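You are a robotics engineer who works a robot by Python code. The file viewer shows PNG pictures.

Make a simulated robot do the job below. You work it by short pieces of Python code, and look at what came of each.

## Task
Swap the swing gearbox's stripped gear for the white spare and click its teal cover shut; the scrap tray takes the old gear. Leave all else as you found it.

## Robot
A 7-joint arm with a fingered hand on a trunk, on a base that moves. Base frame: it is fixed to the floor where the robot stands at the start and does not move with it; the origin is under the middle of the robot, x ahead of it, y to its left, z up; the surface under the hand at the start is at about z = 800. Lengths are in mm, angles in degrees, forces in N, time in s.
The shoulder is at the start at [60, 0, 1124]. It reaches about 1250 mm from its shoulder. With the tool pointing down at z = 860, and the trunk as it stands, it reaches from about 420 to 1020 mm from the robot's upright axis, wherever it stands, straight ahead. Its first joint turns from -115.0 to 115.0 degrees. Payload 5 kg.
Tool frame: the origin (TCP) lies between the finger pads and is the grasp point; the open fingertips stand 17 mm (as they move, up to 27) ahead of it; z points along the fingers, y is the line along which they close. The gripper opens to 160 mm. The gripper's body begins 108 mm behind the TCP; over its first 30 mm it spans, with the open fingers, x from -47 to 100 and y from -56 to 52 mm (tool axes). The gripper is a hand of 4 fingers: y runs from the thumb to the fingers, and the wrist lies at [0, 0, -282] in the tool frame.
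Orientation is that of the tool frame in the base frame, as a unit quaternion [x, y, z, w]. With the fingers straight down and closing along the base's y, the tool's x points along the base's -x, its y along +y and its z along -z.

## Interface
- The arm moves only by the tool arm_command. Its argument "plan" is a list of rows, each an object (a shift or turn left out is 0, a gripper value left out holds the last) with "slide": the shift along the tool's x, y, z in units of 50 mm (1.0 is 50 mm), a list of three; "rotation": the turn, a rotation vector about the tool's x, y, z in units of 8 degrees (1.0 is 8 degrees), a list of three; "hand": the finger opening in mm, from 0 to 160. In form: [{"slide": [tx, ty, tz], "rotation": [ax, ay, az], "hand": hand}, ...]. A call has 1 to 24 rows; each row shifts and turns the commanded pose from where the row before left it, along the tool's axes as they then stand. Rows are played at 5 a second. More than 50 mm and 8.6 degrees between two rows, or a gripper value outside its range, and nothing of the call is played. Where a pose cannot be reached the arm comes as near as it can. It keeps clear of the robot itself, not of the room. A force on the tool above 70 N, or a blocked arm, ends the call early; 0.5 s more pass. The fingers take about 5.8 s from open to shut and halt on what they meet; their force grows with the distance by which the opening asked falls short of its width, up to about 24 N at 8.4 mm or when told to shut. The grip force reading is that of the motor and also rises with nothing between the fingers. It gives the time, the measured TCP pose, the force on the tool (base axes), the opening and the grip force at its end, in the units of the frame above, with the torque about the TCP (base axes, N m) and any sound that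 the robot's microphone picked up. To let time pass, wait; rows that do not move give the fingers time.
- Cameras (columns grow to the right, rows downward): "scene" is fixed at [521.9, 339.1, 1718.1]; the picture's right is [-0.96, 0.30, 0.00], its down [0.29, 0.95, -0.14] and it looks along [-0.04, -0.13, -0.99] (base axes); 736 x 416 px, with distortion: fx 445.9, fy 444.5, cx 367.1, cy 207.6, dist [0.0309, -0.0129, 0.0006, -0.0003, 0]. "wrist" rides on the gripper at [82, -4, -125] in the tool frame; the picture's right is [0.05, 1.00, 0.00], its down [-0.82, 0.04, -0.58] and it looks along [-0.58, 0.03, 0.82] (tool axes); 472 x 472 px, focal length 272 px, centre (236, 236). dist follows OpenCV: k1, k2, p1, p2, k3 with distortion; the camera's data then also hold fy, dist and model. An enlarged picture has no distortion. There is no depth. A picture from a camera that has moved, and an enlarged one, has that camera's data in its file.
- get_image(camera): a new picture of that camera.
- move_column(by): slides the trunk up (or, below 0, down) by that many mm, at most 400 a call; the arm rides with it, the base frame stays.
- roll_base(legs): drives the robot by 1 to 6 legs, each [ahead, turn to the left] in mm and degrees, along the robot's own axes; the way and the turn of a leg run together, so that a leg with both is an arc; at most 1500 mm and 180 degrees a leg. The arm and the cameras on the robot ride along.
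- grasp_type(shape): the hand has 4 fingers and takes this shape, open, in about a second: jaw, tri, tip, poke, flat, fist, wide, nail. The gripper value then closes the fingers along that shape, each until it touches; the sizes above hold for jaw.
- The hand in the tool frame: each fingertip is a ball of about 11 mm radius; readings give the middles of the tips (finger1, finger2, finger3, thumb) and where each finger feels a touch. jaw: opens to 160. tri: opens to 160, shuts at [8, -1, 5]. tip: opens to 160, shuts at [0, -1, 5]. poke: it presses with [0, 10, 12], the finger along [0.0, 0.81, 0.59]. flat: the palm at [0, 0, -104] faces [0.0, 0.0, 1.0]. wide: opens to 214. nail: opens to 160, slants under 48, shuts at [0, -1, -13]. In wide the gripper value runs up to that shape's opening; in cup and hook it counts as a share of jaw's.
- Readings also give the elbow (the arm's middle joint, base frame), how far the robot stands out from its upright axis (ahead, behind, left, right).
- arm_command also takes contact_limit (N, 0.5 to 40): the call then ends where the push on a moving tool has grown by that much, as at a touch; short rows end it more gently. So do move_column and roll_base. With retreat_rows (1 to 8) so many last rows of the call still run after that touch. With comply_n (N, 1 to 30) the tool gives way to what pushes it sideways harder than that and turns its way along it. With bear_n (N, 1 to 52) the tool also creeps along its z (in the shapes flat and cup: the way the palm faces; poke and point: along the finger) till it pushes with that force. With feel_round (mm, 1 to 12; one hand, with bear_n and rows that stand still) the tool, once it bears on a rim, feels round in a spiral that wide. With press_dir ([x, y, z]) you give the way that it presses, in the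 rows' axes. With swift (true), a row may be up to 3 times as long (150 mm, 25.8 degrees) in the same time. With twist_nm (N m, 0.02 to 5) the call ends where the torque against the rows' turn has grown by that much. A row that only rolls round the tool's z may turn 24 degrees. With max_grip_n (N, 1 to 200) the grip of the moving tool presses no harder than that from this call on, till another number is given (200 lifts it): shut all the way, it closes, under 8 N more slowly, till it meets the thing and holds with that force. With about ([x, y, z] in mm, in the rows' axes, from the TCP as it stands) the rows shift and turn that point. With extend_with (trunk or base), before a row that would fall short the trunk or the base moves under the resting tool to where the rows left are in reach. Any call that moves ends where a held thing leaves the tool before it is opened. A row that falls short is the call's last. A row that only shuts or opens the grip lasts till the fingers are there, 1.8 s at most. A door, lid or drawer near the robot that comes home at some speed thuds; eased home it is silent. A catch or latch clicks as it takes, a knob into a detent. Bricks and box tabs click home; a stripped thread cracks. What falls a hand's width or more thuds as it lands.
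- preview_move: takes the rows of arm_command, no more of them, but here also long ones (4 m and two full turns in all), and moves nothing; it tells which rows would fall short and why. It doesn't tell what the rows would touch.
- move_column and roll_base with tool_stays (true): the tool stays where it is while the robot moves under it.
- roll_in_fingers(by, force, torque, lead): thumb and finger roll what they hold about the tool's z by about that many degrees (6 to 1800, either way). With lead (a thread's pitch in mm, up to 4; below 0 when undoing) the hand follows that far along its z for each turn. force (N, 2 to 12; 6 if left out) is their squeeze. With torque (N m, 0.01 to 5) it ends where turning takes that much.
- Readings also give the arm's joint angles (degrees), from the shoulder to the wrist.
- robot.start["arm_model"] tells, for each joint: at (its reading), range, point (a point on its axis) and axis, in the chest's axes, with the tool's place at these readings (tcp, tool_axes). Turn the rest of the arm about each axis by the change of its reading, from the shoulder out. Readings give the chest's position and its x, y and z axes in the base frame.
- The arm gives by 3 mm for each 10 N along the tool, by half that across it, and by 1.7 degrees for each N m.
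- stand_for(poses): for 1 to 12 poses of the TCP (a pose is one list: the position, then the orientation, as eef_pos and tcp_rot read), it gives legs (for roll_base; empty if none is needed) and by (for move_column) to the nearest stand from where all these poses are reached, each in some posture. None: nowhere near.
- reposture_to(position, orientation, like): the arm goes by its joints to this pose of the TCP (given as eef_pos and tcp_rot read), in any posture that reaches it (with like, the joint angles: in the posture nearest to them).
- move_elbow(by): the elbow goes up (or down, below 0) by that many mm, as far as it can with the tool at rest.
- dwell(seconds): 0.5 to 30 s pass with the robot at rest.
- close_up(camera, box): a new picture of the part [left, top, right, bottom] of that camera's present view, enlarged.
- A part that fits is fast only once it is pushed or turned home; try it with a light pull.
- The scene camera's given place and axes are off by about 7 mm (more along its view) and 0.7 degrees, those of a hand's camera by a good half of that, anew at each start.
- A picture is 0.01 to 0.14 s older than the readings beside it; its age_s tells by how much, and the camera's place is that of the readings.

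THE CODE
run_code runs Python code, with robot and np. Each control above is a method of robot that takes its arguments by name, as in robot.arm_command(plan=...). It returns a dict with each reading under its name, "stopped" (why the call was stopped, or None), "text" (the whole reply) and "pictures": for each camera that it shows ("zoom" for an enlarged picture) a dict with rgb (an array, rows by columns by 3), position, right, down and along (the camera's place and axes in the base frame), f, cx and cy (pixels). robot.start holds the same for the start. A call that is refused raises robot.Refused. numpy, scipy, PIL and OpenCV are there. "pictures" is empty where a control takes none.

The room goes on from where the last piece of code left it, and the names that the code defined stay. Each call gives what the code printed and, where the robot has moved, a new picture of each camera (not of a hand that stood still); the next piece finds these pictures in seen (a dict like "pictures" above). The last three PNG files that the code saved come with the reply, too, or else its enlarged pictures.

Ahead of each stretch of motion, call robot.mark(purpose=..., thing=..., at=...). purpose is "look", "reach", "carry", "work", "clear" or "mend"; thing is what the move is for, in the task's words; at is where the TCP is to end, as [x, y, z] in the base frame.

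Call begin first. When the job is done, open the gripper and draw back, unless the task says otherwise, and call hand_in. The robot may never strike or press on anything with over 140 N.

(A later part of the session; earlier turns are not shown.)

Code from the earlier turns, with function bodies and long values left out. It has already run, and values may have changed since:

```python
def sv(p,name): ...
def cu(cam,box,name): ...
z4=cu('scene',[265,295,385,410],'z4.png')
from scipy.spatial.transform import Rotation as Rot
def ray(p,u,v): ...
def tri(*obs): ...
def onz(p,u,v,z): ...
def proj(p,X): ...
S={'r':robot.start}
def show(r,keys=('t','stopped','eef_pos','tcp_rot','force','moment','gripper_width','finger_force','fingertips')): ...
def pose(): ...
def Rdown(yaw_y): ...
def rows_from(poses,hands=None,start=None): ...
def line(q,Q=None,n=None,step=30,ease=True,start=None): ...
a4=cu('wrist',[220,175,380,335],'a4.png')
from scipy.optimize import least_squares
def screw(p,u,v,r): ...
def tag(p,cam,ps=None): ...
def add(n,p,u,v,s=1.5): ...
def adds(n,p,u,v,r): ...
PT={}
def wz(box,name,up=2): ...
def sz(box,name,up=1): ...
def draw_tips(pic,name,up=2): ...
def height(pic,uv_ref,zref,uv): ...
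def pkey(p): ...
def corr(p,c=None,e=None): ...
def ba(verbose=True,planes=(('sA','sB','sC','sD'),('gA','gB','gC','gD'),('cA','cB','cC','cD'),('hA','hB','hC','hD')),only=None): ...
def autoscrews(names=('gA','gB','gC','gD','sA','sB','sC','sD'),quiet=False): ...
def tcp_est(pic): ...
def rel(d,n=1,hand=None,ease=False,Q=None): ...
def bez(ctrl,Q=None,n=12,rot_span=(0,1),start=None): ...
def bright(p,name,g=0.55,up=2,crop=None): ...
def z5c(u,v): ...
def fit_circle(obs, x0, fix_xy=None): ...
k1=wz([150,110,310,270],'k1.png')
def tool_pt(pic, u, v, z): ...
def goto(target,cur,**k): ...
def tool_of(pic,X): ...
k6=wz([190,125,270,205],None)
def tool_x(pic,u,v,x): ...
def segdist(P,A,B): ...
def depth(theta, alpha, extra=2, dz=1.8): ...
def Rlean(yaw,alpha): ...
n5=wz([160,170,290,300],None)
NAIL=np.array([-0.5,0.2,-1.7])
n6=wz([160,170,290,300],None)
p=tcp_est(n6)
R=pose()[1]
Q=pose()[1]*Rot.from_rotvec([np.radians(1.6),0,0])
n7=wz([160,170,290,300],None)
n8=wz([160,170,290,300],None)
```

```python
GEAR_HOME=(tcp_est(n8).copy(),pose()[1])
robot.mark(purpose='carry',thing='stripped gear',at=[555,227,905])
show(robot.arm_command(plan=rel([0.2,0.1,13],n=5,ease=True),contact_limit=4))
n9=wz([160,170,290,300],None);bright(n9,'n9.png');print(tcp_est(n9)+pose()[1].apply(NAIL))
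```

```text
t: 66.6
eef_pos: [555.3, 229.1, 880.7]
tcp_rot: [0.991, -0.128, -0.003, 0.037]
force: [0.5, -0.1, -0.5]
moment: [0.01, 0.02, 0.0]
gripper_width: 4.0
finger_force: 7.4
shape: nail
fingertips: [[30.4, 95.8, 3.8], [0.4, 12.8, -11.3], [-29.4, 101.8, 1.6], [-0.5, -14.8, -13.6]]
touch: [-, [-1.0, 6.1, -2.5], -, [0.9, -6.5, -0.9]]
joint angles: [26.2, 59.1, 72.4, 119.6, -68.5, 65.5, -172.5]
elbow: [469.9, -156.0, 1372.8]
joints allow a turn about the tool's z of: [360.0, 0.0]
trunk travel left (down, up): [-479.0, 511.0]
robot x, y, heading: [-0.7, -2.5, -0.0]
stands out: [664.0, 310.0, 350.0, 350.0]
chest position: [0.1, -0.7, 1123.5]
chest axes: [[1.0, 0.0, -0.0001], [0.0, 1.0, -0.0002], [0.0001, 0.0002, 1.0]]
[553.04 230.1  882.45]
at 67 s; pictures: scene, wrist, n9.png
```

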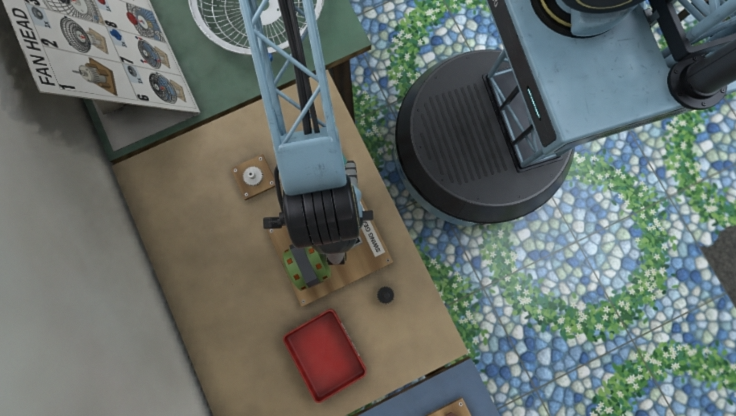

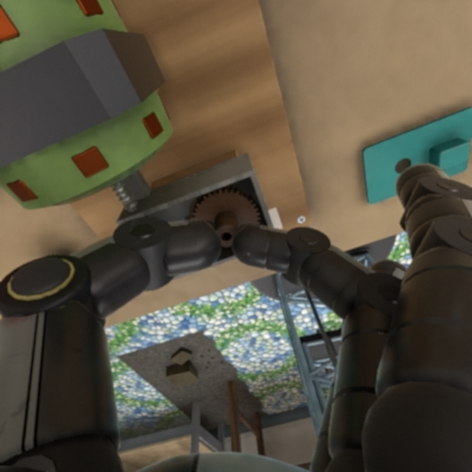

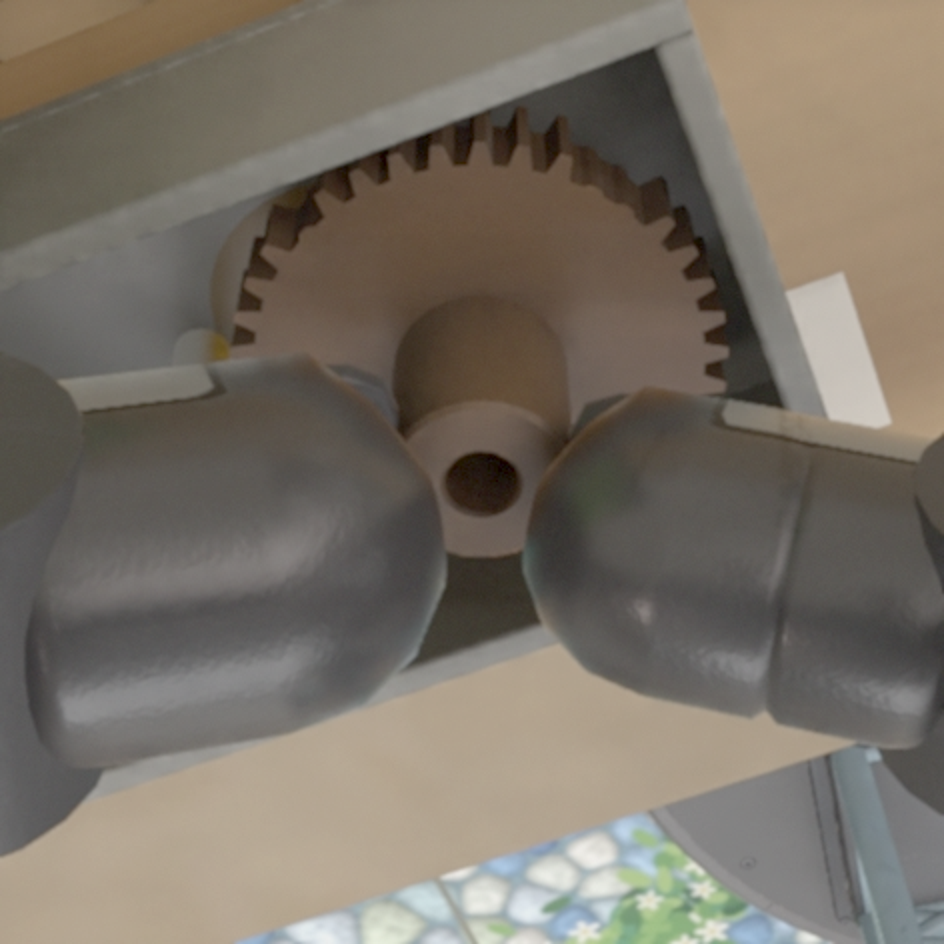

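```python
robot.mark(purpose='carry',thing='stripped gear',at=[645,465,824])
show(robot.arm_command(plan=rel([0,0.5,37],n=7,ease=True),contact_limit=4))
n10=wz([160,170,290,300],None);bright(n10,'n10.png')
n11=wz([170,130,290,250],None);bright(n11,'n11.png')
for a,b in [((221,158),(164,362)),((341,387),(343,452)),((390,54),(314,237))]:print(tri((corr(z4),*a),(corr(a4),*b)))
for uv in [(213,155),(395,46),(523,285),(338,395)]: print('tray',onz(corr(z4),*uv,825))
```

```text
t: 68.8
eef_pos: [554.4, 228.6, 916.6]
tcp_rot: [0.991, -0.128, -0.003, 0.037]
force: [-0.1, -1.1, 0.4]
moment: [0.01, 0.0, 0.02]
gripper_width: 4.0
finger_force: 7.0
shape: nail
fingertips: [[30.4, 95.8, 3.8], [0.4, 12.8, -11.3], [-29.4, 101.8, 1.6], [-0.5, -14.8, -13.6]]
touch: [-, [-1.3, 5.8, -2.9], -, [-0.4, -7.1, -1.3]]
joint angles: [28.9, 61.0, 79.2, 119.0, -67.9, 71.9, -172.4]
elbow: [469.1, -175.5, 1356.3]
joints allow a turn about the tool's z of: [360.0, 0.0]
trunk travel left (down, up): [-479.0, 511.0]
robot x, y, heading: [-0.7, -2.5, -0.0]
stands out: [664.0, 310.0, 350.0, 350.0]
chest position: [0.1, -0.8, 1123.1]
chest axes: [[1.0, 0.0, -0.0001], [0.0, 1.0, -0.0001], [0.0001, 0.0001, 1.0]]
(array([716.71, 405.56, 826.21]), [0.72, 0.72])
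(array([687.81, 533.76, 826.72]), [0.4, 0.4])
(array([615.42, 381.1 , 830.57]), [0.39, 0.39])
tray [719.88 403.2  825.  ]
tray [612.65 378.15 825.  ]
tray [584.23 514.02 825.  ]
tray [691.1  537.34 825.  ]
at 69 s; pictures: scene, wrist, n10.png, n11.png
```

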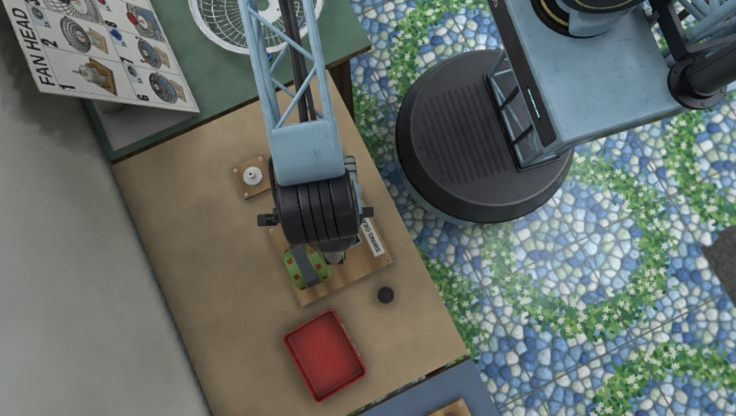

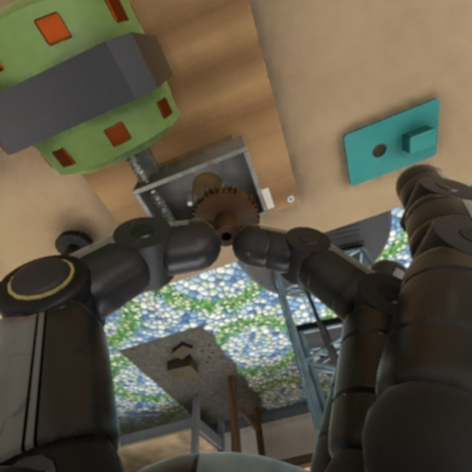

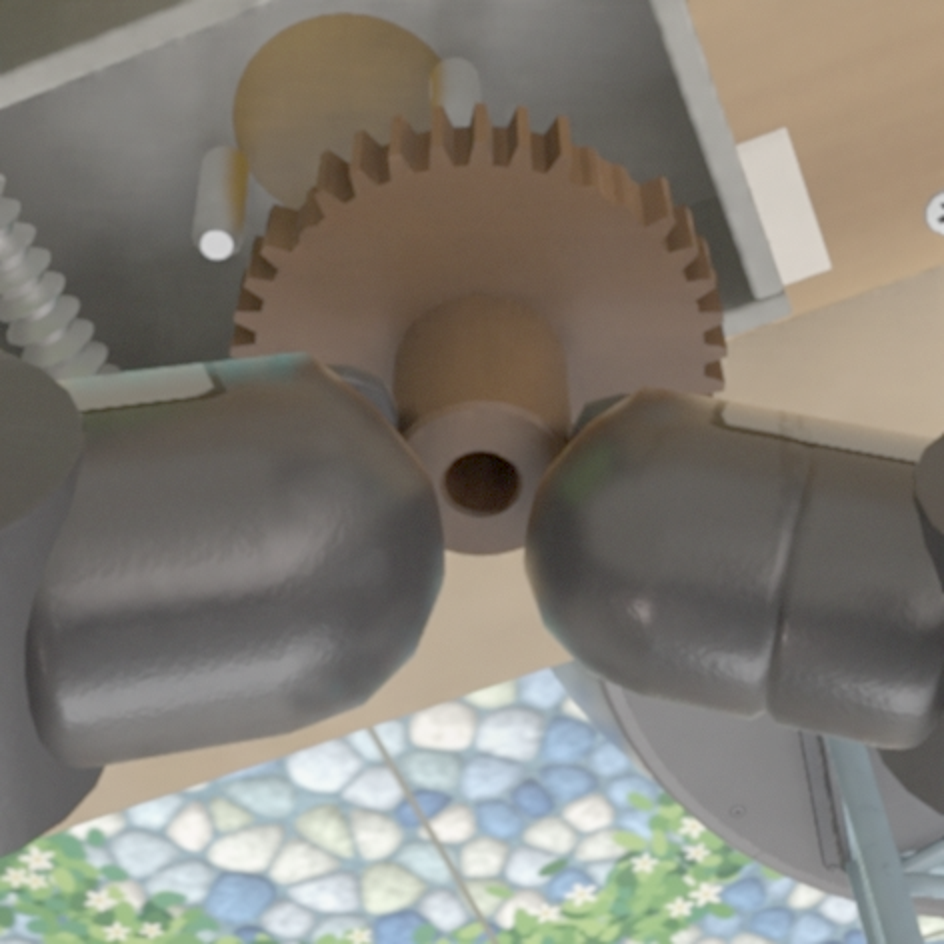

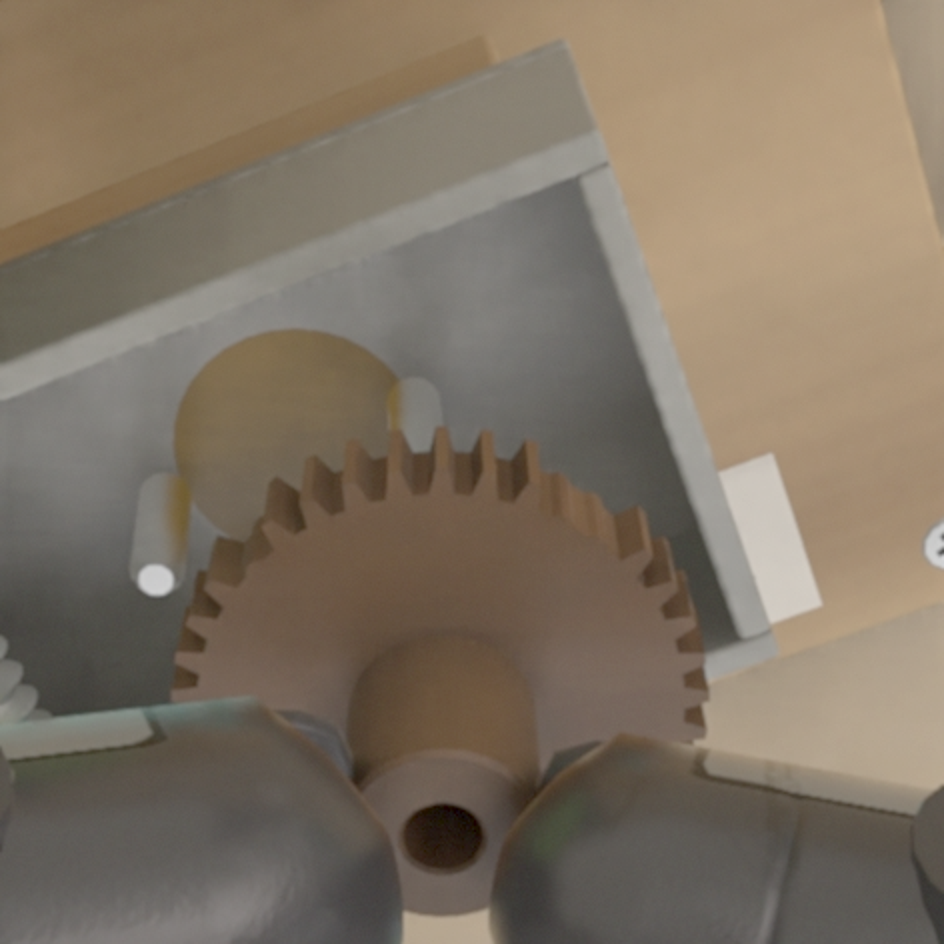

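```python
autoscrews(('gA',));add('pin2',n11,155.5/2,580/2,1)
ps=bez([[555,240,985],[600,370,985],[647,462,985],[647,462,842]],Rlean(178,4.2),n=17,rot_span=(0,0.85))
print(np.array([p for p,_ in ps]))
rows=rows_from(ps)
pv=robot.preview_move(plan=rows)['text'];print(pv);assert pv.startswith('every row'),pv
show(robot.arm_command(plan=rows))
t1=wz([100,110,360,370],'t1.png');print(tcp_est(t1))
```

```text
gA [-5.5 -7.8] 21.0 True
[[554.48 229.31 920.06]
 [555.19 232.67 929.46]
 [557.67 241.45 942.1 ]
 [562.68 256.95 954.3 ]
 [570.02 278.03 963.84]
 [579.21 302.99 970.09]
 [589.76 330.39 972.82]
 [601.21 358.94 971.61]
 [613.01 387.21 965.67]
 [624.32 413.27 953.93]
 [633.89 434.5  935.97]
 [640.58 448.81 913.77]
 [644.38 456.71 891.14]
 [646.17 460.34 871.14]
 [646.83 461.67 855.56]
 [646.99 461.98 845.54]
 [647.   462.   842.  ]]
every row is in reach
fingertips at the last pose, as now bent (base frame): [[551.0, 435.0, 847.0], [636.0, 462.0, 856.0], [547.0, 496.0, 849.0], [664.0, 462.0, 856.0]]
t: 72.6
eef_pos: [648.9, 462.3, 842.7]
tcp_rot: [-0.696, 0.717, 0.028, -0.024]
force: [0.3, 0.3, -1.0]
moment: [0.02, -0.02, 0.02]
gripper_width: 4.0
finger_force: 7.4
shape: nail
fingertips: [[30.4, 95.8, 3.8], [0.4, 12.8, -11.3], [-29.2, 102.4, 3.0], [-0.5, -14.8, -13.6]]
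touch: [-, [-1.4, 6.6, -1.8], -, [0.7, -7.2, -1.2]]
joint angles: [-2.4, 66.8, 60.3, 85.6, -57.3, 65.6, -104.7]
elbow: [524.6, 55.9, 1302.6]
joints allow a turn about the tool's z of: [350.0, -70.0]
trunk travel left (down, up): [-479.0, 511.0]
robot x, y, heading: [-0.7, -2.5, -0.0]
stands out: [736.0, 310.0, 519.0, 350.0]
chest position: [0.0, 0.6, 1125.8]
chest axes: [[1.0, 0.0, -0.0002], [0.0, 1.0, -0.0002], [0.0002, 0.0002, 1.0]]
[649.17 462.92 844.6 ]
at 73 s; pictures: scene, wrist, t1.png
```

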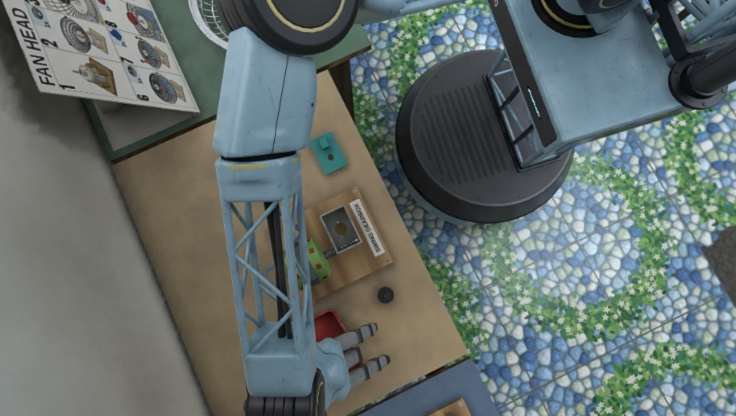

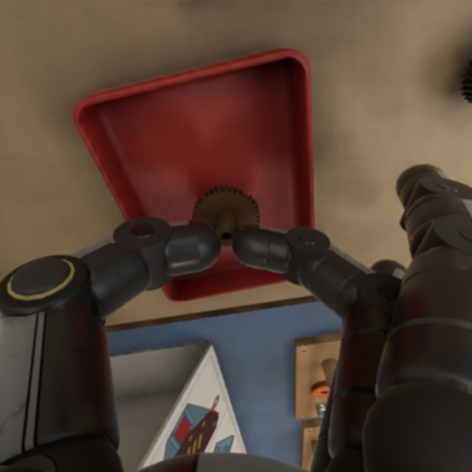

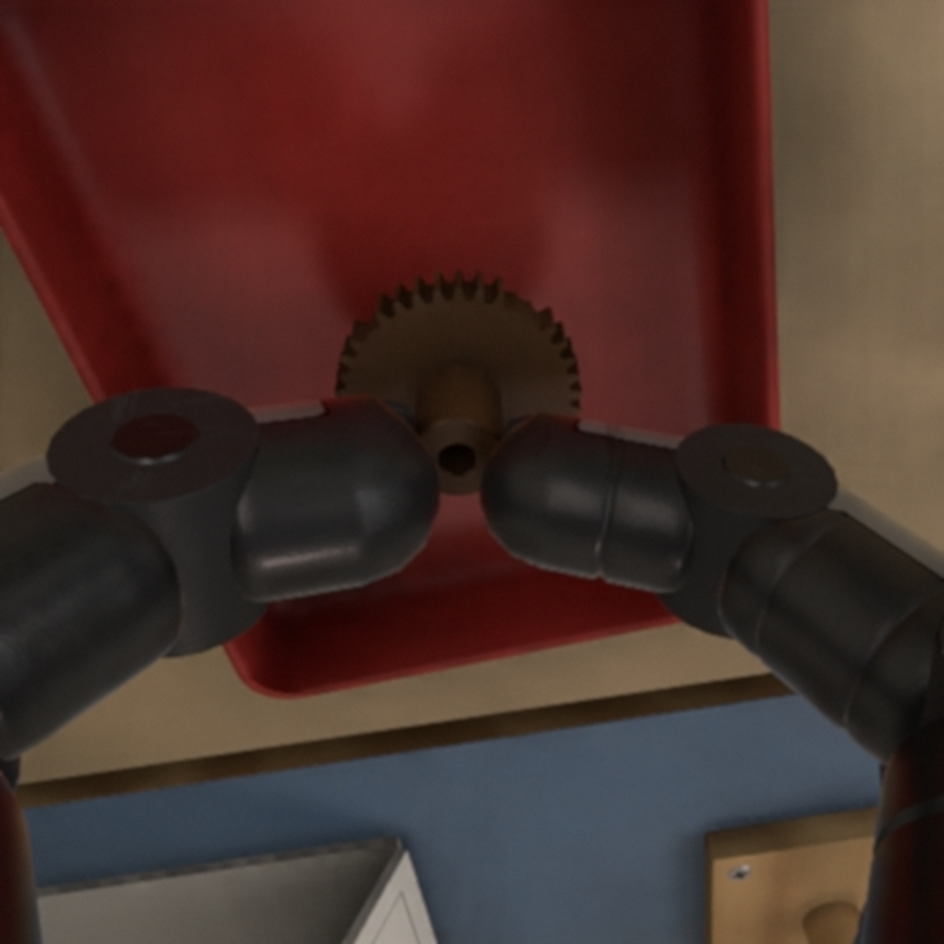

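```python
z6=sz([305,195,375,265],None);bright(z6,'z6b.png',0.7,3,(240,45,510,360))
z7=sz([350,262,420,328],None);bright(z7,'z7b.png',0.6,3,(268,108,468,308))
show(robot.arm_command(plan=rel([0,0,-26],n=9),contact_limit=2))
t2=wz([160,170,290,300],None);bright(t2,'t2.png',up=1);print(tcp_est(t2))
```

```text
t: 74.9
eef_pos: [648.4, 462.1, 822.2]
tcp_rot: [-0.696, 0.717, 0.028, -0.024]
force: [0.0, -0.2, 0.6]
moment: [-0.02, -0.03, 0.03]
gripper_width: 4.0
finger_force: 6.4
shape: nail
fingertips: [[30.4, 95.8, 3.8], [0.4, 12.8, -11.3], [-29.2, 102.4, 3.0], [-0.5, -14.8, -13.6]]
touch: [-, [-0.1, 6.3, -1.8], -, [0.0, -6.7, -2.3]]
joint angles: [-2.9, 67.9, 59.1, 85.7, -58.0, 64.1, -104.5]
elbow: [529.1, 61.3, 1289.4]
joints allow a turn about the tool's z of: [350.0, -70.0]
trunk travel left (down, up): [-480.0, 510.0]
robot x, y, heading: [-0.7, -2.5, -0.0]
stands out: [735.0, 310.0, 519.0, 350.0]
chest position: [-0.1, 0.5, 1125.7]
chest axes: [[1.0, 0.0, -0.0001], [0.0, 1.0, -0.0002], [0.0001, 0.0002, 1.0]]
stopped in row 9: the force on the tool changed by as much as was asked; the commanded pose now lies on the row's line, as far along as the tool got
[648.07 462.52 822.9 ]
at 75 s; pictures: scene, wrist, z6b.png, z7b.png, t2.png
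```

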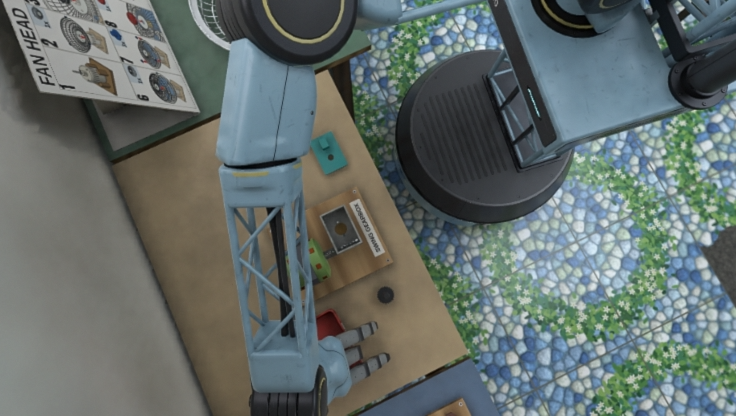

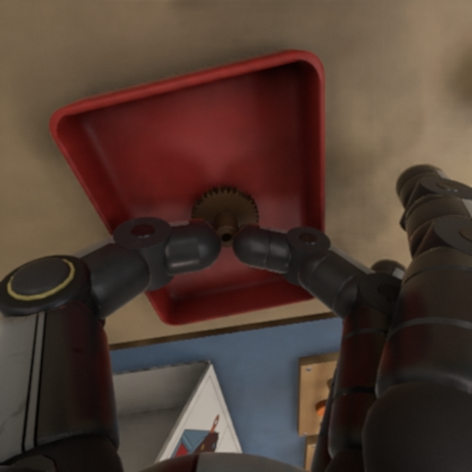

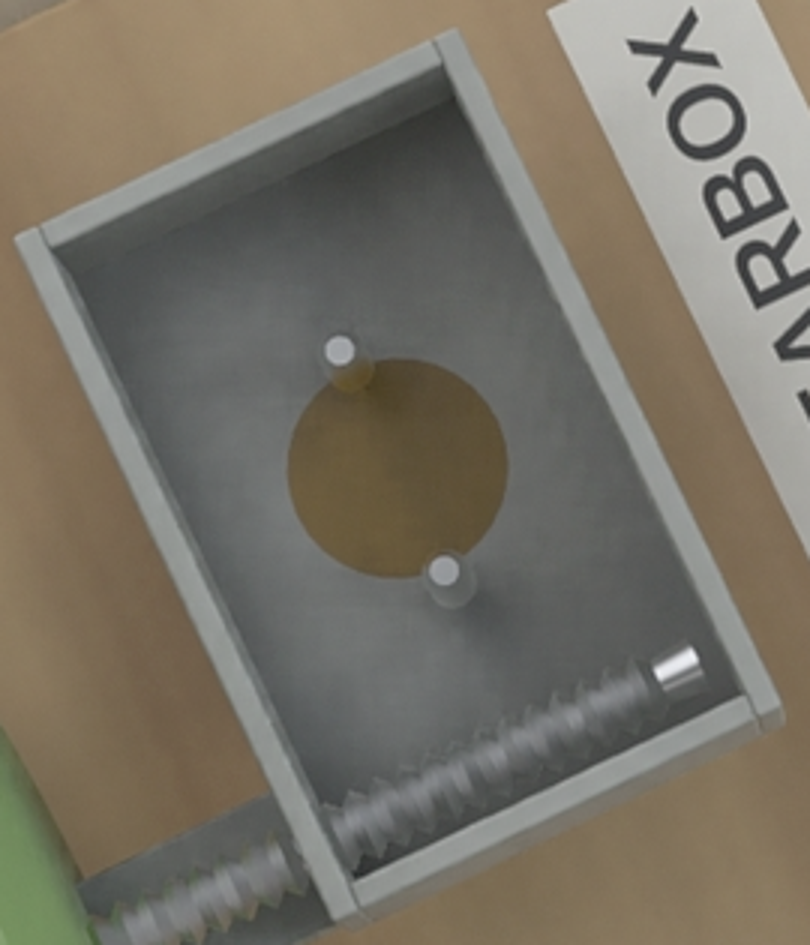

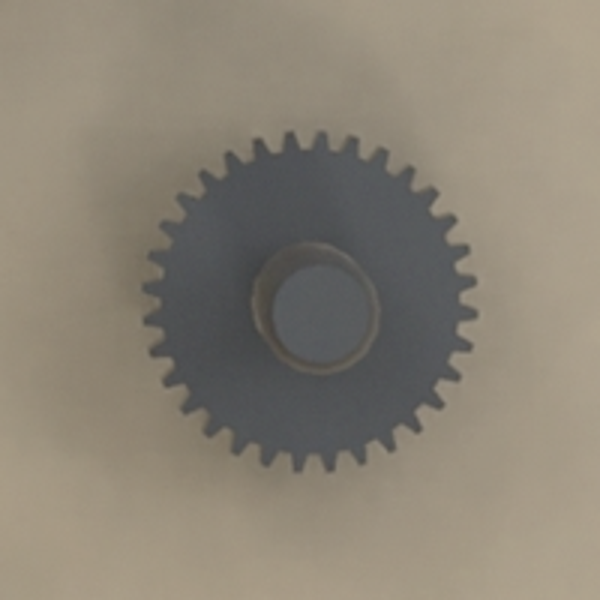

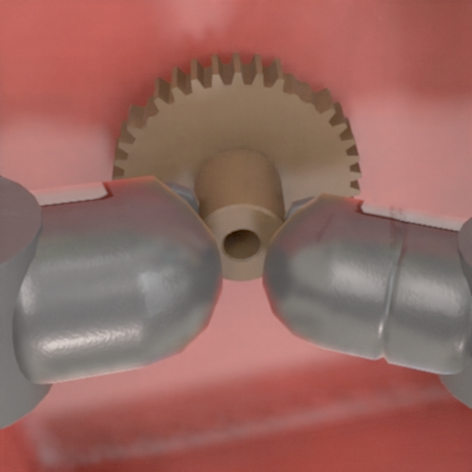

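```python
add('pin1',z6,240+339.5/3,45+351/3,0.6);add('pin2',z6,240+444/3,45+570.5/3,0.6);add('pin1',k6,468/2,222/2,1.5)
robot.mark(purpose='clear',thing='stripped gear',at=[648,462,840])
show(robot.arm_command(plan=[{'hand':13}]))
QS=Rlean(188.3,4.2)
robot.mark(purpose='reach',thing='white spare gear',at=[692,80,831])
tg=np.array([691.9,79.8,848])-QS.apply(NAIL)
ps=bez([[648,462,980],[655,430,1000],[688,110,1000],[tg[0],tg[1],980],tg],QS,n=19,rot_span=(0.15,0.85))
print(np.array([p for p,_ in ps]))
rows=rows_from(ps)
pv=robot.preview_move(plan=rows)['text'];print(pv);assert pv.startswith('every row'),pv
show(robot.arm_command(plan=rows))
s1=wz([160,150,290,280],'s1.png');print(tcp_est(s1));autoscrews(('sA','sB','sC','sD','gB'));print(2*proj(corr(s1),PT['hub']))
```

```text
t: 76.3
eef_pos: [648.5, 462.1, 822.4]
tcp_rot: [-0.696, 0.717, 0.028, -0.024]
force: [-0.3, -0.3, 0.5]
mean force: [-0.07, -0.08, -0.12]
moment: [0.03, -0.05, -0.01]
gripper_width: 11.5
finger_force: 0.1
shape: nail
fingertips: [[29.5, 123.3, -14.1], [0.1, 17.1, -10.6], [-29.9, 123.9, -15.2], [-0.5, -18.9, -13.7]]
joint angles: [-2.9, 67.9, 59.1, 85.7, -58.0, 64.1, -104.5]
elbow: [529.1, 61.3, 1289.4]
joints allow a turn about the tool's z of: [350.0, -70.0]
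trunk travel left (down, up): [-480.0, 510.0]
robot x, y, heading: [-0.7, -2.5, -0.0]
stands out: [738.0, 310.0, 519.0, 350.0]
chest position: [-0.1, 0.5, 1125.7]
chest axes: [[1.0, 0.0, -0.0001], [0.0, 1.0, -0.0002], [0.0001, 0.0002, 1.0]]
[[648.49 462.09 826.97]
 [648.48 461.88 840.03]
 [648.6  460.82 860.54]
 [649.11 456.99 887.27]
 [650.55 445.92 917.69]
 [653.51 422.08 945.52]
 [657.7  386.89 964.82]
 [662.46 345.77 976.24]
 [667.42 301.95 982.01]
 [672.4  257.27 983.37]
 [677.28 213.14 980.64]
 [681.9  171.05 973.34]
 [686.06 133.12 959.99]
 [689.32 103.45 938.47]
 [691.15  87.04 910.71]
 [691.83  81.15 884.4 ]
 [692.01  79.6  863.92]
 [692.04  79.33 850.86]
 [692.05  79.32 846.29]]
every row is in reach
fingertips at the last pose, as now bent (base frame): [[572.0, 32.0, 870.0], [673.0, 77.0, 860.0], [564.0, 92.0, 871.0], [709.0, 82.0, 859.0]]
t: 80.6
eef_pos: [688.3, 78.3, 847.1]
tcp_rot: [0.754, -0.656, -0.022, 0.029]
force: [0.4, -0.2, 0.4]
moment: [-0.03, -0.01, -0.02]
gripper_width: 11.6
finger_force: 0.1
shape: nail
fingertips: [[29.8, 121.8, -11.3], [0.1, 17.1, -10.6], [-29.9, 123.9, -15.2], [-0.5, -18.9, -13.7]]
joint angles: [35.8, 61.8, 63.4, 104.7, -62.2, 62.9, -134.2]
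elbow: [447.0, -231.4, 1344.9]
joints allow a turn about the tool's z of: [360.0, -40.0]
trunk travel left (down, up): [-480.0, 510.0]
robot x, y, heading: [-0.7, -2.5, -0.0]
stands out: [781.0, 310.0, 350.0, 350.0]
chest position: [-0.1, 0.3, 1125.9]
chest axes: [[1.0, 0.0, -0.0001], [0.0, 1.0, 0.0], [0.0001, 0.0, 1.0]]
[689.77  79.12 848.32]
sA [-7.3  0.6] 33.4 True
sB [-6.2  0.6] 35.1 True
sC [69.  70.8] 28.3 False
sD [35.  7.] 27.0 False
gB [-3.8  1. ] 21.8 True
[445.07 503.94]
at 81 s; pictures: scene, wrist, s1.png
```

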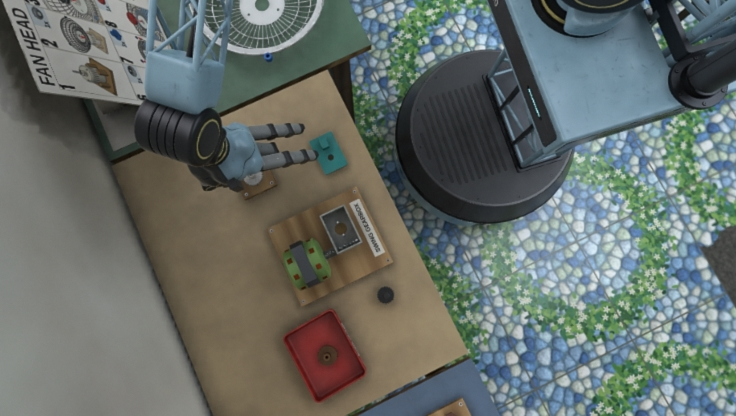

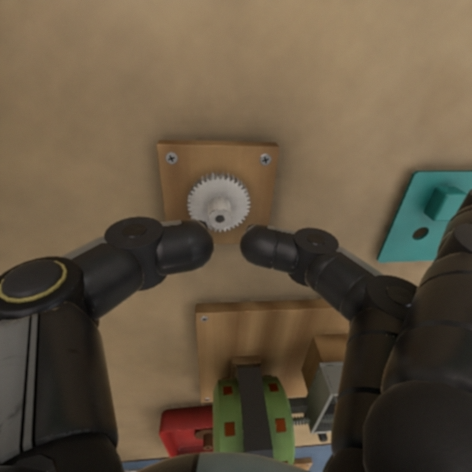

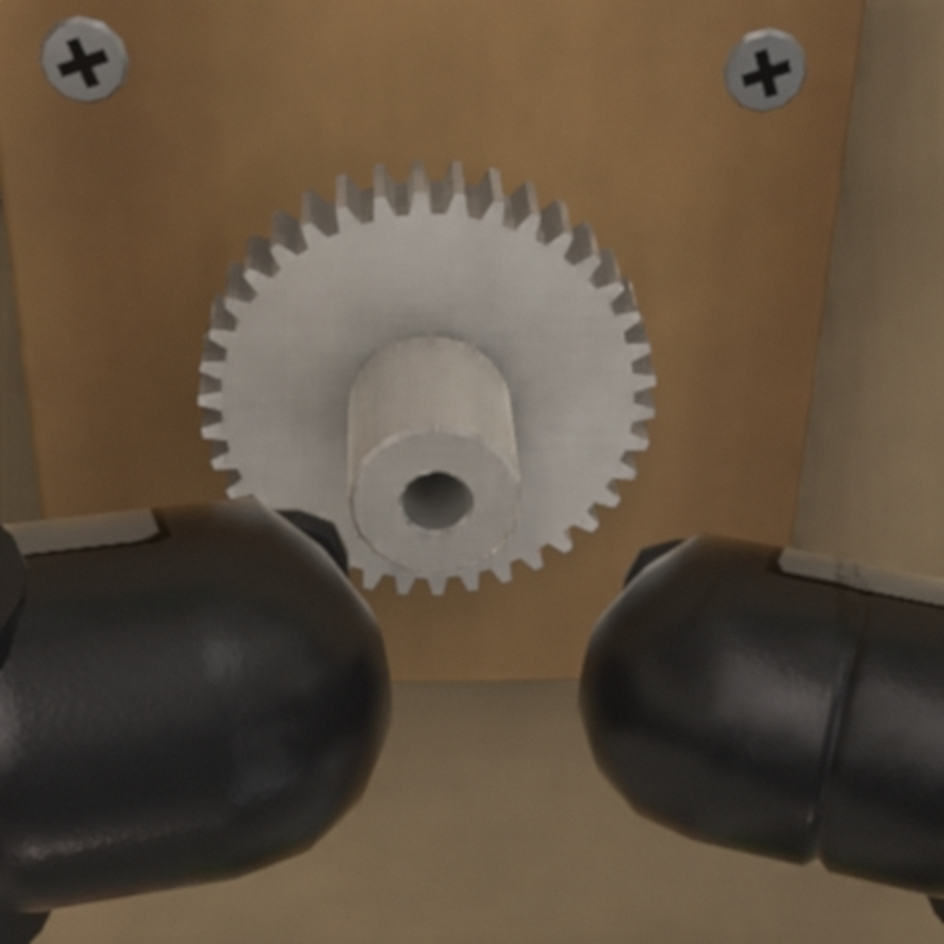

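```python
add('hub',s1,437/2,499/2,0.7)
add('old',n7,487/2,483/2,0.7);add('hB',n7,707/2,66/2,1.5)
ba(only=('old','pin1','pin2','hub','sA','hA'))
R=pose()[1];p=tcp_est(s1)
HUB_T=tool_of(n7,PT['old']);print('old hub in tool',HUB_T, tool_pt(n8,482/2,486/2,HUB_T[2]))
HUB_T=tool_pt(n8,482/2,486/2,HUB_T[2])
H=onz(corr(s1),437/2,499/2,PT['hub'][2]);print(H,p,'move',H-R.apply(HUB_T)-p)
def teeth_circle(pic,pts,z):
    P=np.array([onz(corr(pic),u/2,v/2,z)[:2] for u,v in pts]);s=least_squares(lambda x:np.linalg.norm(P-x[:2],axis=1)-x[2],[*P.mean(0),20]);return s.x
print(teeth_circle(s1,[(198,402),(656,381),(438,595),(419,193),(569,549),(277,247),(229,494),(597,256)],PT['hub'][2]-17))
print(teeth_circle(k1,[(300,193),(339,83),(307,240),(583,78),(555,56),(406,45)],PT['old'][2]-17))
```

```text
cost 38.384842794525014 109
{'wrist': array([ 3.76, -3.07,  0.19, -0.09,  0.29,  0.36]), 'scene': array([-6.08,  1.25, 14.75,  0.26, -0.14,  0.12])} [0.42 0.49 0.75 0.07 0.11 0.09 2.23 2.55 1.97 0.17 0.15 0.12]
tips [ 6.39  0.95 -3.25 -0.19]
[array([ 0.11,  0.49,  0.02, -0.03, -0.01, -0.  ]), array([ 1.7 , -0.05,  0.06,  0.04, -0.04,  0.05]), array([-0.45,  0.14, -0.07, -0.01,  0.04, -0.05]), array([ 0.5 ,  0.62,  0.17, -0.02, -0.06, -0.01]), array([-0.24, -0.29, -0.12,  0.03,  0.02, -0.04]), array([-0.44, -0.04,  0.12, -0.01, -0.02,  0.05]), array([ 0.65,  0.11,  0.36, -0.03, -0.03,  0.  ]), array([ 0.12, -0.19, -0.14,  0.05,  0.04, -0.03]), array([-0.92, -0.42, -0.3 ,  0.  ,  0.03,  0.02]), array([ 0.13, -0.04,  0.08,  0.01, -0.02, -0.01]), array([ 0.6 , -0.23, -0.4 ,  0.01,  0.  ,  0.02]), array([-0.27,  0.61,  0.12, -0.02, -0.01, -0.02]), array([-0.64, -0.43,  0.21, -0.05,  0.04,  0.02]), array([-0.03,  0.  , -0.11,  0.  ,  0.01, -0.  ]), array([-0.23, -0.14, -0.  ,  0.02,  0.02,  0.01])]
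hA [532.37 199.93 873.73] [0.3  0.32 0.86] [[-0.3, -0.2], [-0.4, 0.3], [0.1, 0.2], [1.4, 1.5]]
hub [692.36  80.   835.02] [0.37 0.4  0.91] [[-0.1, 0.2], [-0.2, -0.3], [0.1, -0.9], [-0.2, 0.1]]
old [554.35 228.37 872.89] [0.28 0.28 0.85] [[-0.5, 0.0], [-0.1, -0.1], [0.1, 0.9], [0.1, 0.6], [0.2, -0.2], [0.1, 0.5], [0.4, -1.0], [0.0, -0.6], [0.3, 0.2]]
pin1 [554.39 228.47 867.6 ] [0.31 0.32 1.09] [[-0.0, 0.0], [0.1, -0.0]]
pin2 [550.6  254.12 867.23] [0.31 0.32 0.92] [[0.2, -0.1], [-0.3, 0.1], [0.0, 0.3], [0.3, -0.1], [0.0, 0.2]]
sA [668.8   48.32 812.35] [0.39 0.39 0.91] [[-0.2, -0.1], [0.1, 0.2], [0.1, 0.1], [0.3, -0.1]]
old hub in tool [-0.53 -0.4  -4.22] [-0.38 -0.65 -4.22]
[692.34  79.98 835.02] [689.54  78.97 848.32] move [  1.91   0.48 -17.46]
[692.21  80.94  20.08]
[554.56 229.38  19.63]
at 81 s; pictures: none, as the robot has not moved
```

```python
p,R=pose();d=np.array([1.9,0.5,-17.8])
ps=[(p+d*np.array([a,a,b]),R) for a,b in [(0.35,0.12),(0.8,0.35),(1,0.6),(1,0.8),(1,0.93),(1,1)]]
show(robot.arm_command(plan=rows_from(ps),contact_limit=2.5))
s2=wz([160,170,290,300],'s2.png');print(tcp_est(s2));autoscrews(('sA','sB','gB'));print(2*proj(corr(s2),PT['hub']))
```

```text
t: 82.3
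eef_pos: [691.9, 79.4, 830.2]
tcp_rot: [0.754, -0.656, -0.022, 0.029]
force: [-0.8, 0.4, -0.1]
moment: [0.01, 0.01, -0.03]
gripper_width: 11.6
finger_force: 0.0
shape: nail
fingertips: [[29.8, 121.8, -11.3], [0.1, 17.1, -10.6], [-29.9, 123.9, -15.2], [-0.5, -18.9, -13.7]]
joint angles: [35.0, 62.8, 62.0, 104.4, -63.3, 61.9, -133.9]
elbow: [452.3, -229.6, 1334.2]
joints allow a turn about the tool's z of: [360.0, -40.0]
trunk travel left (down, up): [-480.0, 510.0]
robot x, y, heading: [-0.7, -2.5, -0.0]
stands out: [783.0, 310.0, 350.0, 350.0]
chest position: [-0.1, 0.3, 1125.9]
chest axes: [[1.0, 0.0, -0.0001], [0.0, 1.0, 0.0], [0.0001, 0.0, 1.0]]
[692.07  79.52 829.62]
sA [-6.6 -2.6] 36.7 True
sB [-3.6 -2.9] 38.5 True
gB [-3.3 -4.7] 23.2 True
[481.8  487.56]
at 82 s; pictures: scene, wrist, s2.png
```

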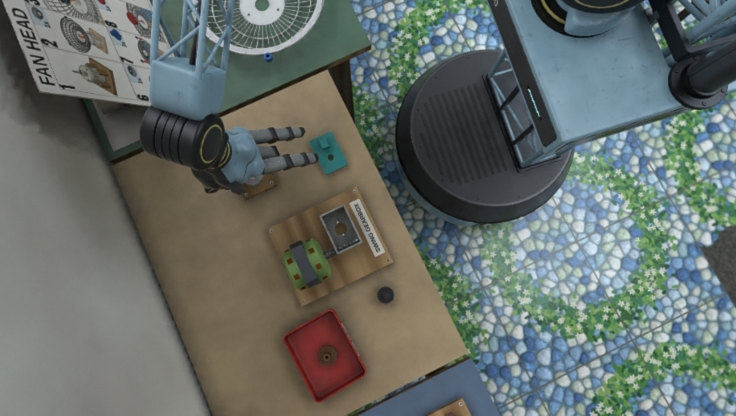

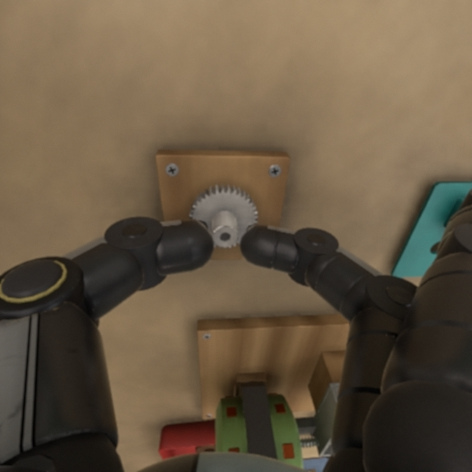

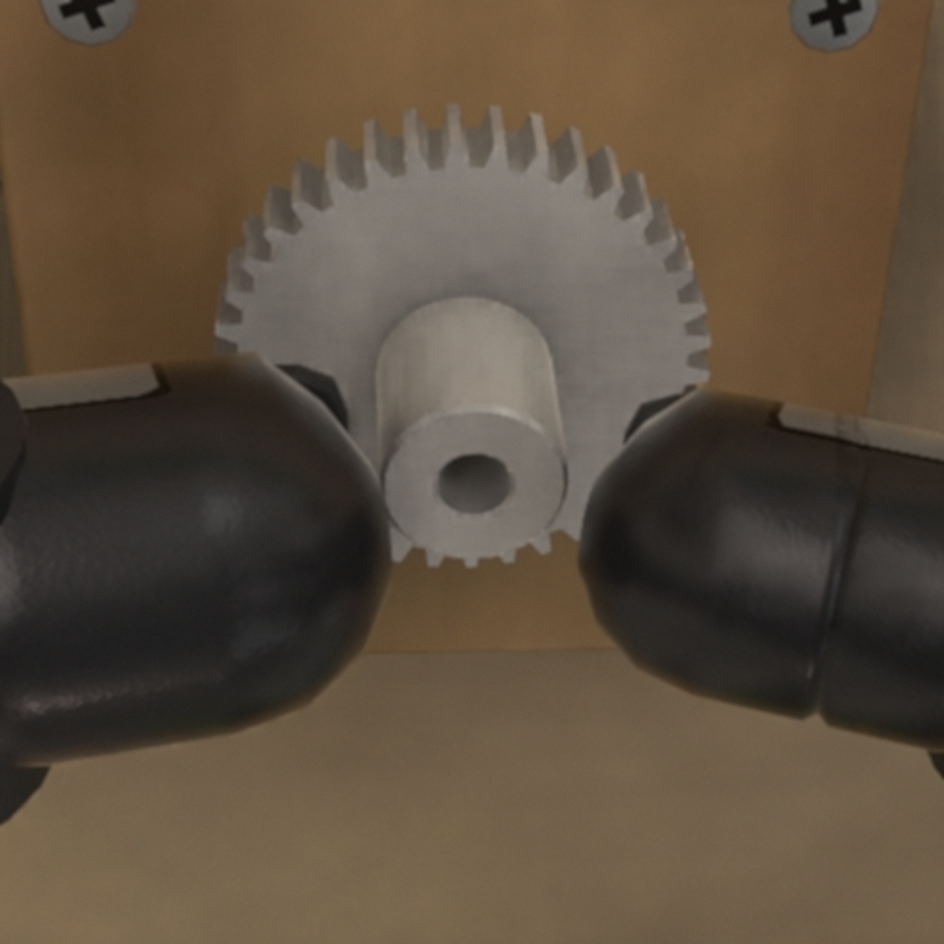

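```python
show(robot.arm_command(plan=rel([0.7,0.1,0],n=1,hand=9)+[{'hand':0}],max_grip_n=7))
s3=wz([160,170,290,300],'s3.png');print(tcp_est(s3))
assert 'touch' in S['r'] and 2<S['r']['gripper_width']<9
robot.mark(purpose='carry',thing='white spare gear',at=[554.4,228,871])
show(robot.arm_command(plan=rel([0,0,28],n=7,ease=True),contact_limit=4))
s4=wz([160,170,290,300],'s4.png');print(tcp_est(s4))
```

```text
t: 83.6
eef_pos: [692.2, 79.6, 830.5]
tcp_rot: [0.754, -0.656, -0.022, 0.029]
force: [1.2, 0.4, -0.5]
moment: [0.02, -0.01, -0.02]
gripper_width: 5.6
finger_force: 7.3
shape: nail
fingertips: [[29.9, 107.9, -2.3], [0.2, 13.0, -12.4], [-30.2, 113.0, -6.2], [-0.2, -17.3, -14.0]]
touch: [-, [-0.8, 6.2, -2.0], -, [-1.8, -7.8, -2.5]]
joint angles: [35.0, 62.8, 62.1, 104.3, -63.3, 61.9, -133.9]
elbow: [452.3, -229.6, 1334.2]
joints allow a turn about the tool's z of: [360.0, -40.0]
trunk travel left (down, up): [-480.0, 510.0]
robot x, y, heading: [-0.7, -2.5, -0.0]
stands out: [782.0, 310.0, 350.0, 350.0]
chest position: [-0.1, 0.3, 1125.9]
chest axes: [[1.0, 0.0, -0.0001], [0.0, 1.0, 0.0], [0.0001, 0.0, 1.0]]
[692.37  79.72 829.82]
t: 85.3
eef_pos: [692.5, 79.3, 858.9]
tcp_rot: [0.754, -0.656, -0.022, 0.029]
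force: [-0.3, 0.3, -0.2]
moment: [0.0, 0.02, 0.03]
gripper_width: 5.2
finger_force: 7.0
shape: nail
fingertips: [[29.3, 105.2, 0.8], [0.2, 13.0, -12.4], [-30.5, 100.8, 1.9], [-0.4, -17.1, -12.0]]
touch: [-, [-1.0, 7.2, -2.0], -, [-0.2, -7.9, -0.7]]
joint angles: [36.0, 61.3, 64.3, 104.3, -61.6, 63.8, -134.6]
elbow: [444.7, -228.6, 1347.1]
joints allow a turn about the tool's z of: [360.0, -40.0]
trunk travel left (down, up): [-480.0, 510.0]
robot x, y, heading: [-0.7, -2.5, -0.0]
stands out: [781.0, 310.0, 350.0, 350.0]
chest position: [-0.2, 0.3, 1125.3]
chest axes: [[1.0, 0.0, 0.0], [0.0, 1.0, 0.0], [0.0, 0.0, 1.0]]
[692.27  78.62 858.42]
at 85 s; pictures: scene, wrist, s3.png, s4.png
```

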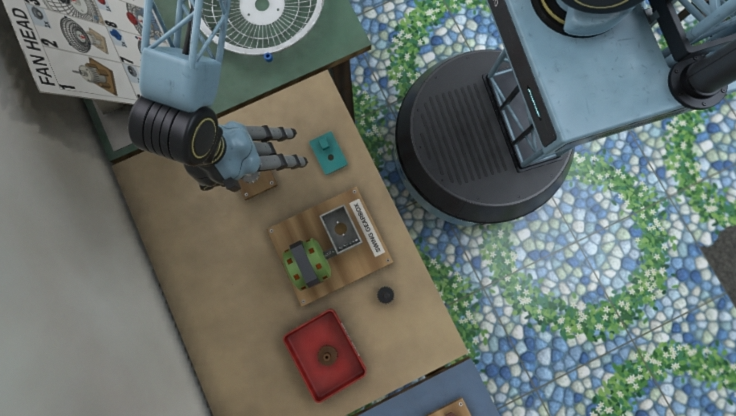

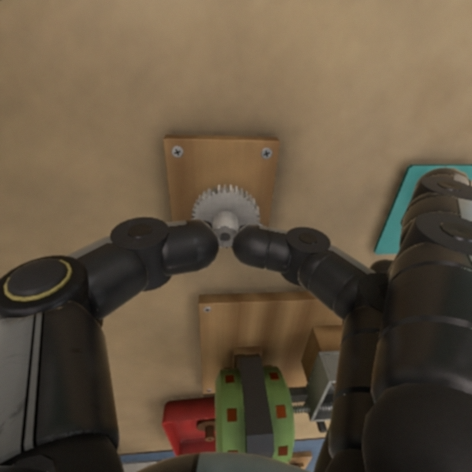

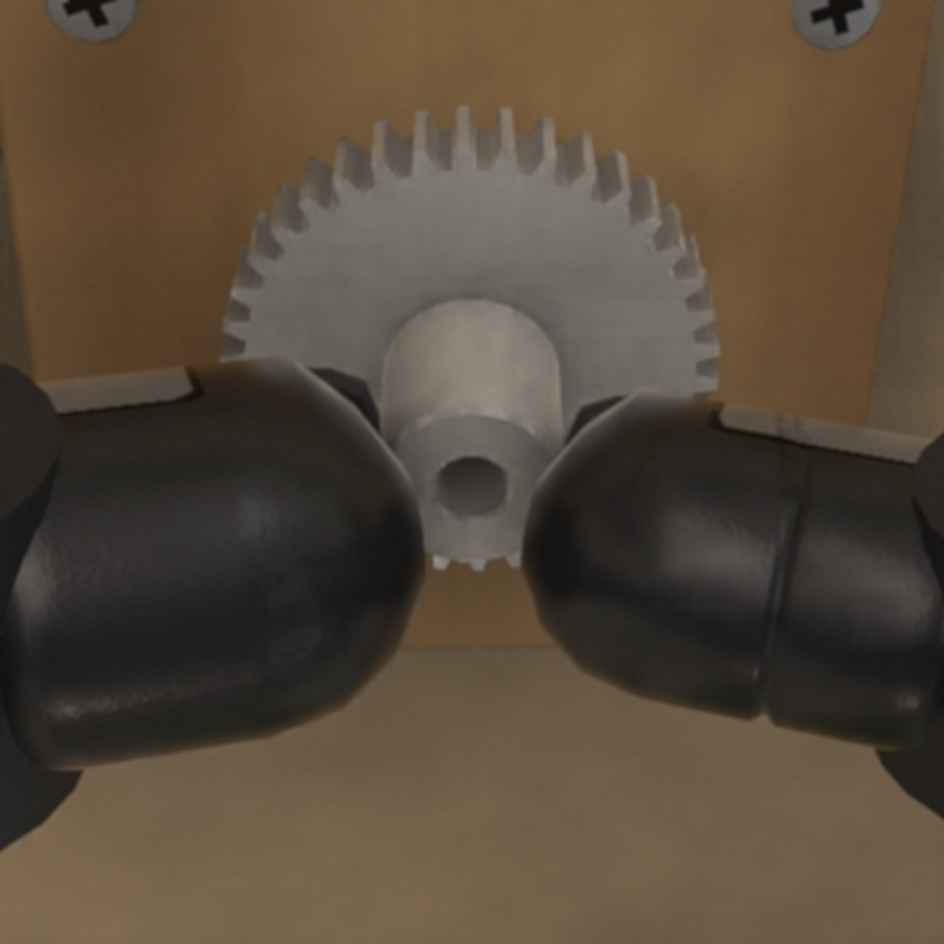

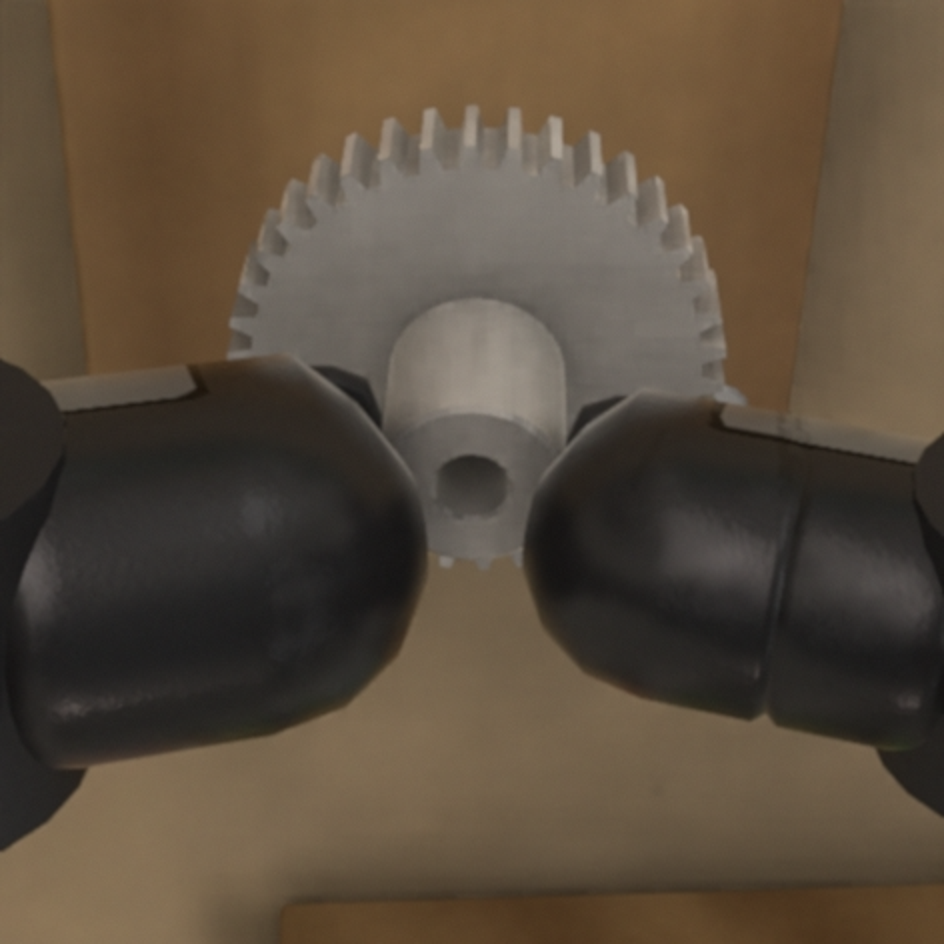

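```python
add('hub',s2,475/2,483/2,0.7)
QI=Rlean(245,-1.0)
GB=tool_pt(s4,471/2,487/2,-4.7)+24*np.array([0,0.019,1]);print(GB)
tg=np.array([554.4,228.4,879])-QI.apply(GB)
ps=bez([[690,82,935],[620,150,950],[tg[0],tg[1],955],tg],QI,n=14,rot_span=(0.05,0.92))
print(np.array([p for p,_ in ps]))
rows=rows_from(ps)
pv=robot.preview_move(plan=rows+[{'slide':[0,0,0.6]}])['text'];print(pv);assert pv.startswith('every row'),pv
show(robot.arm_command(plan=rows))
s5=wz([160,170,290,300],'s5.png');print(tcp_est(s5));autoscrews(('gA','gB'))
s6=wz([125,110,315,300],None);bright(s6,'s6.png',0.7)
for n in ('hA','hB','hC','hD','pin1','pin2'):print(n,2*proj(corr(s6),PT[n]))
```

```text
[-1.08 -0.26 19.3 ]
[[692.31  79.5  862.71]
 [691.02  80.8  873.25]
 [686.77  85.04 888.5 ]
 [677.74  94.14 905.07]
 [663.97 108.23 919.47]
 [647.01 125.89 930.17]
 [628.47 145.55 937.03]
 [609.66 165.89 940.18]
 [591.69 185.68 939.55]
 [575.77 203.56 934.74]
 [563.53 217.58 925.2 ]
 [556.95 225.24 912.43]
 [555.24 227.26 902.11]
 [555.12 227.4  898.29]]
every row is in reach
fingertips at the last pose, as now bent (base frame): [[538.0, 120.0, 865.0], [549.0, 216.0, 880.0], [485.0, 149.0, 864.0], [562.0, 243.0, 881.0]]
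t: 88.3
eef_pos: [553.3, 227.9, 897.8]
tcp_rot: [0.976, -0.218, -0.001, -0.01]
force: [0.0, 0.2, -0.7]
moment: [0.0, 0.02, -0.02]
gripper_width: 5.2
finger_force: 6.9
shape: nail
fingertips: [[29.3, 105.2, 0.8], [0.2, 13.0, -12.4], [-30.9, 95.6, 3.8], [-0.2, -16.4, -13.5]]
touch: [-, [-0.3, 6.0, -2.9], -, [-0.6, -7.7, -2.0]]
joint angles: [31.1, 59.7, 76.3, 121.7, -69.0, 62.7, -162.9]
elbow: [455.4, -188.4, 1367.3]
joints allow a turn about the tool's z of: [360.0, -10.0]
trunk travel left (down, up): [-480.0, 510.0]
robot x, y, heading: [-0.7, -2.5, -0.0]
stands out: [657.0, 310.0, 350.0, 350.0]
chest position: [0.4, 0.6, 1125.4]
chest axes: [[1.0, 0.0, -0.0001], [0.0, 1.0, -0.0003], [0.0001, 0.0003, 1.0]]
[554.68 228.8  899.66]
gA [-5.2  5.5] 24.1 True
hA [788.74 548.23]
hB [591.34 208.07]
hC [ 53.28 519.99]
hD [295.45 779.59]
pin1 [521.52 458.96]
pin2 [358.81 542.87]
at 88 s; pictures: scene, wrist, s5.png, s6.png
```

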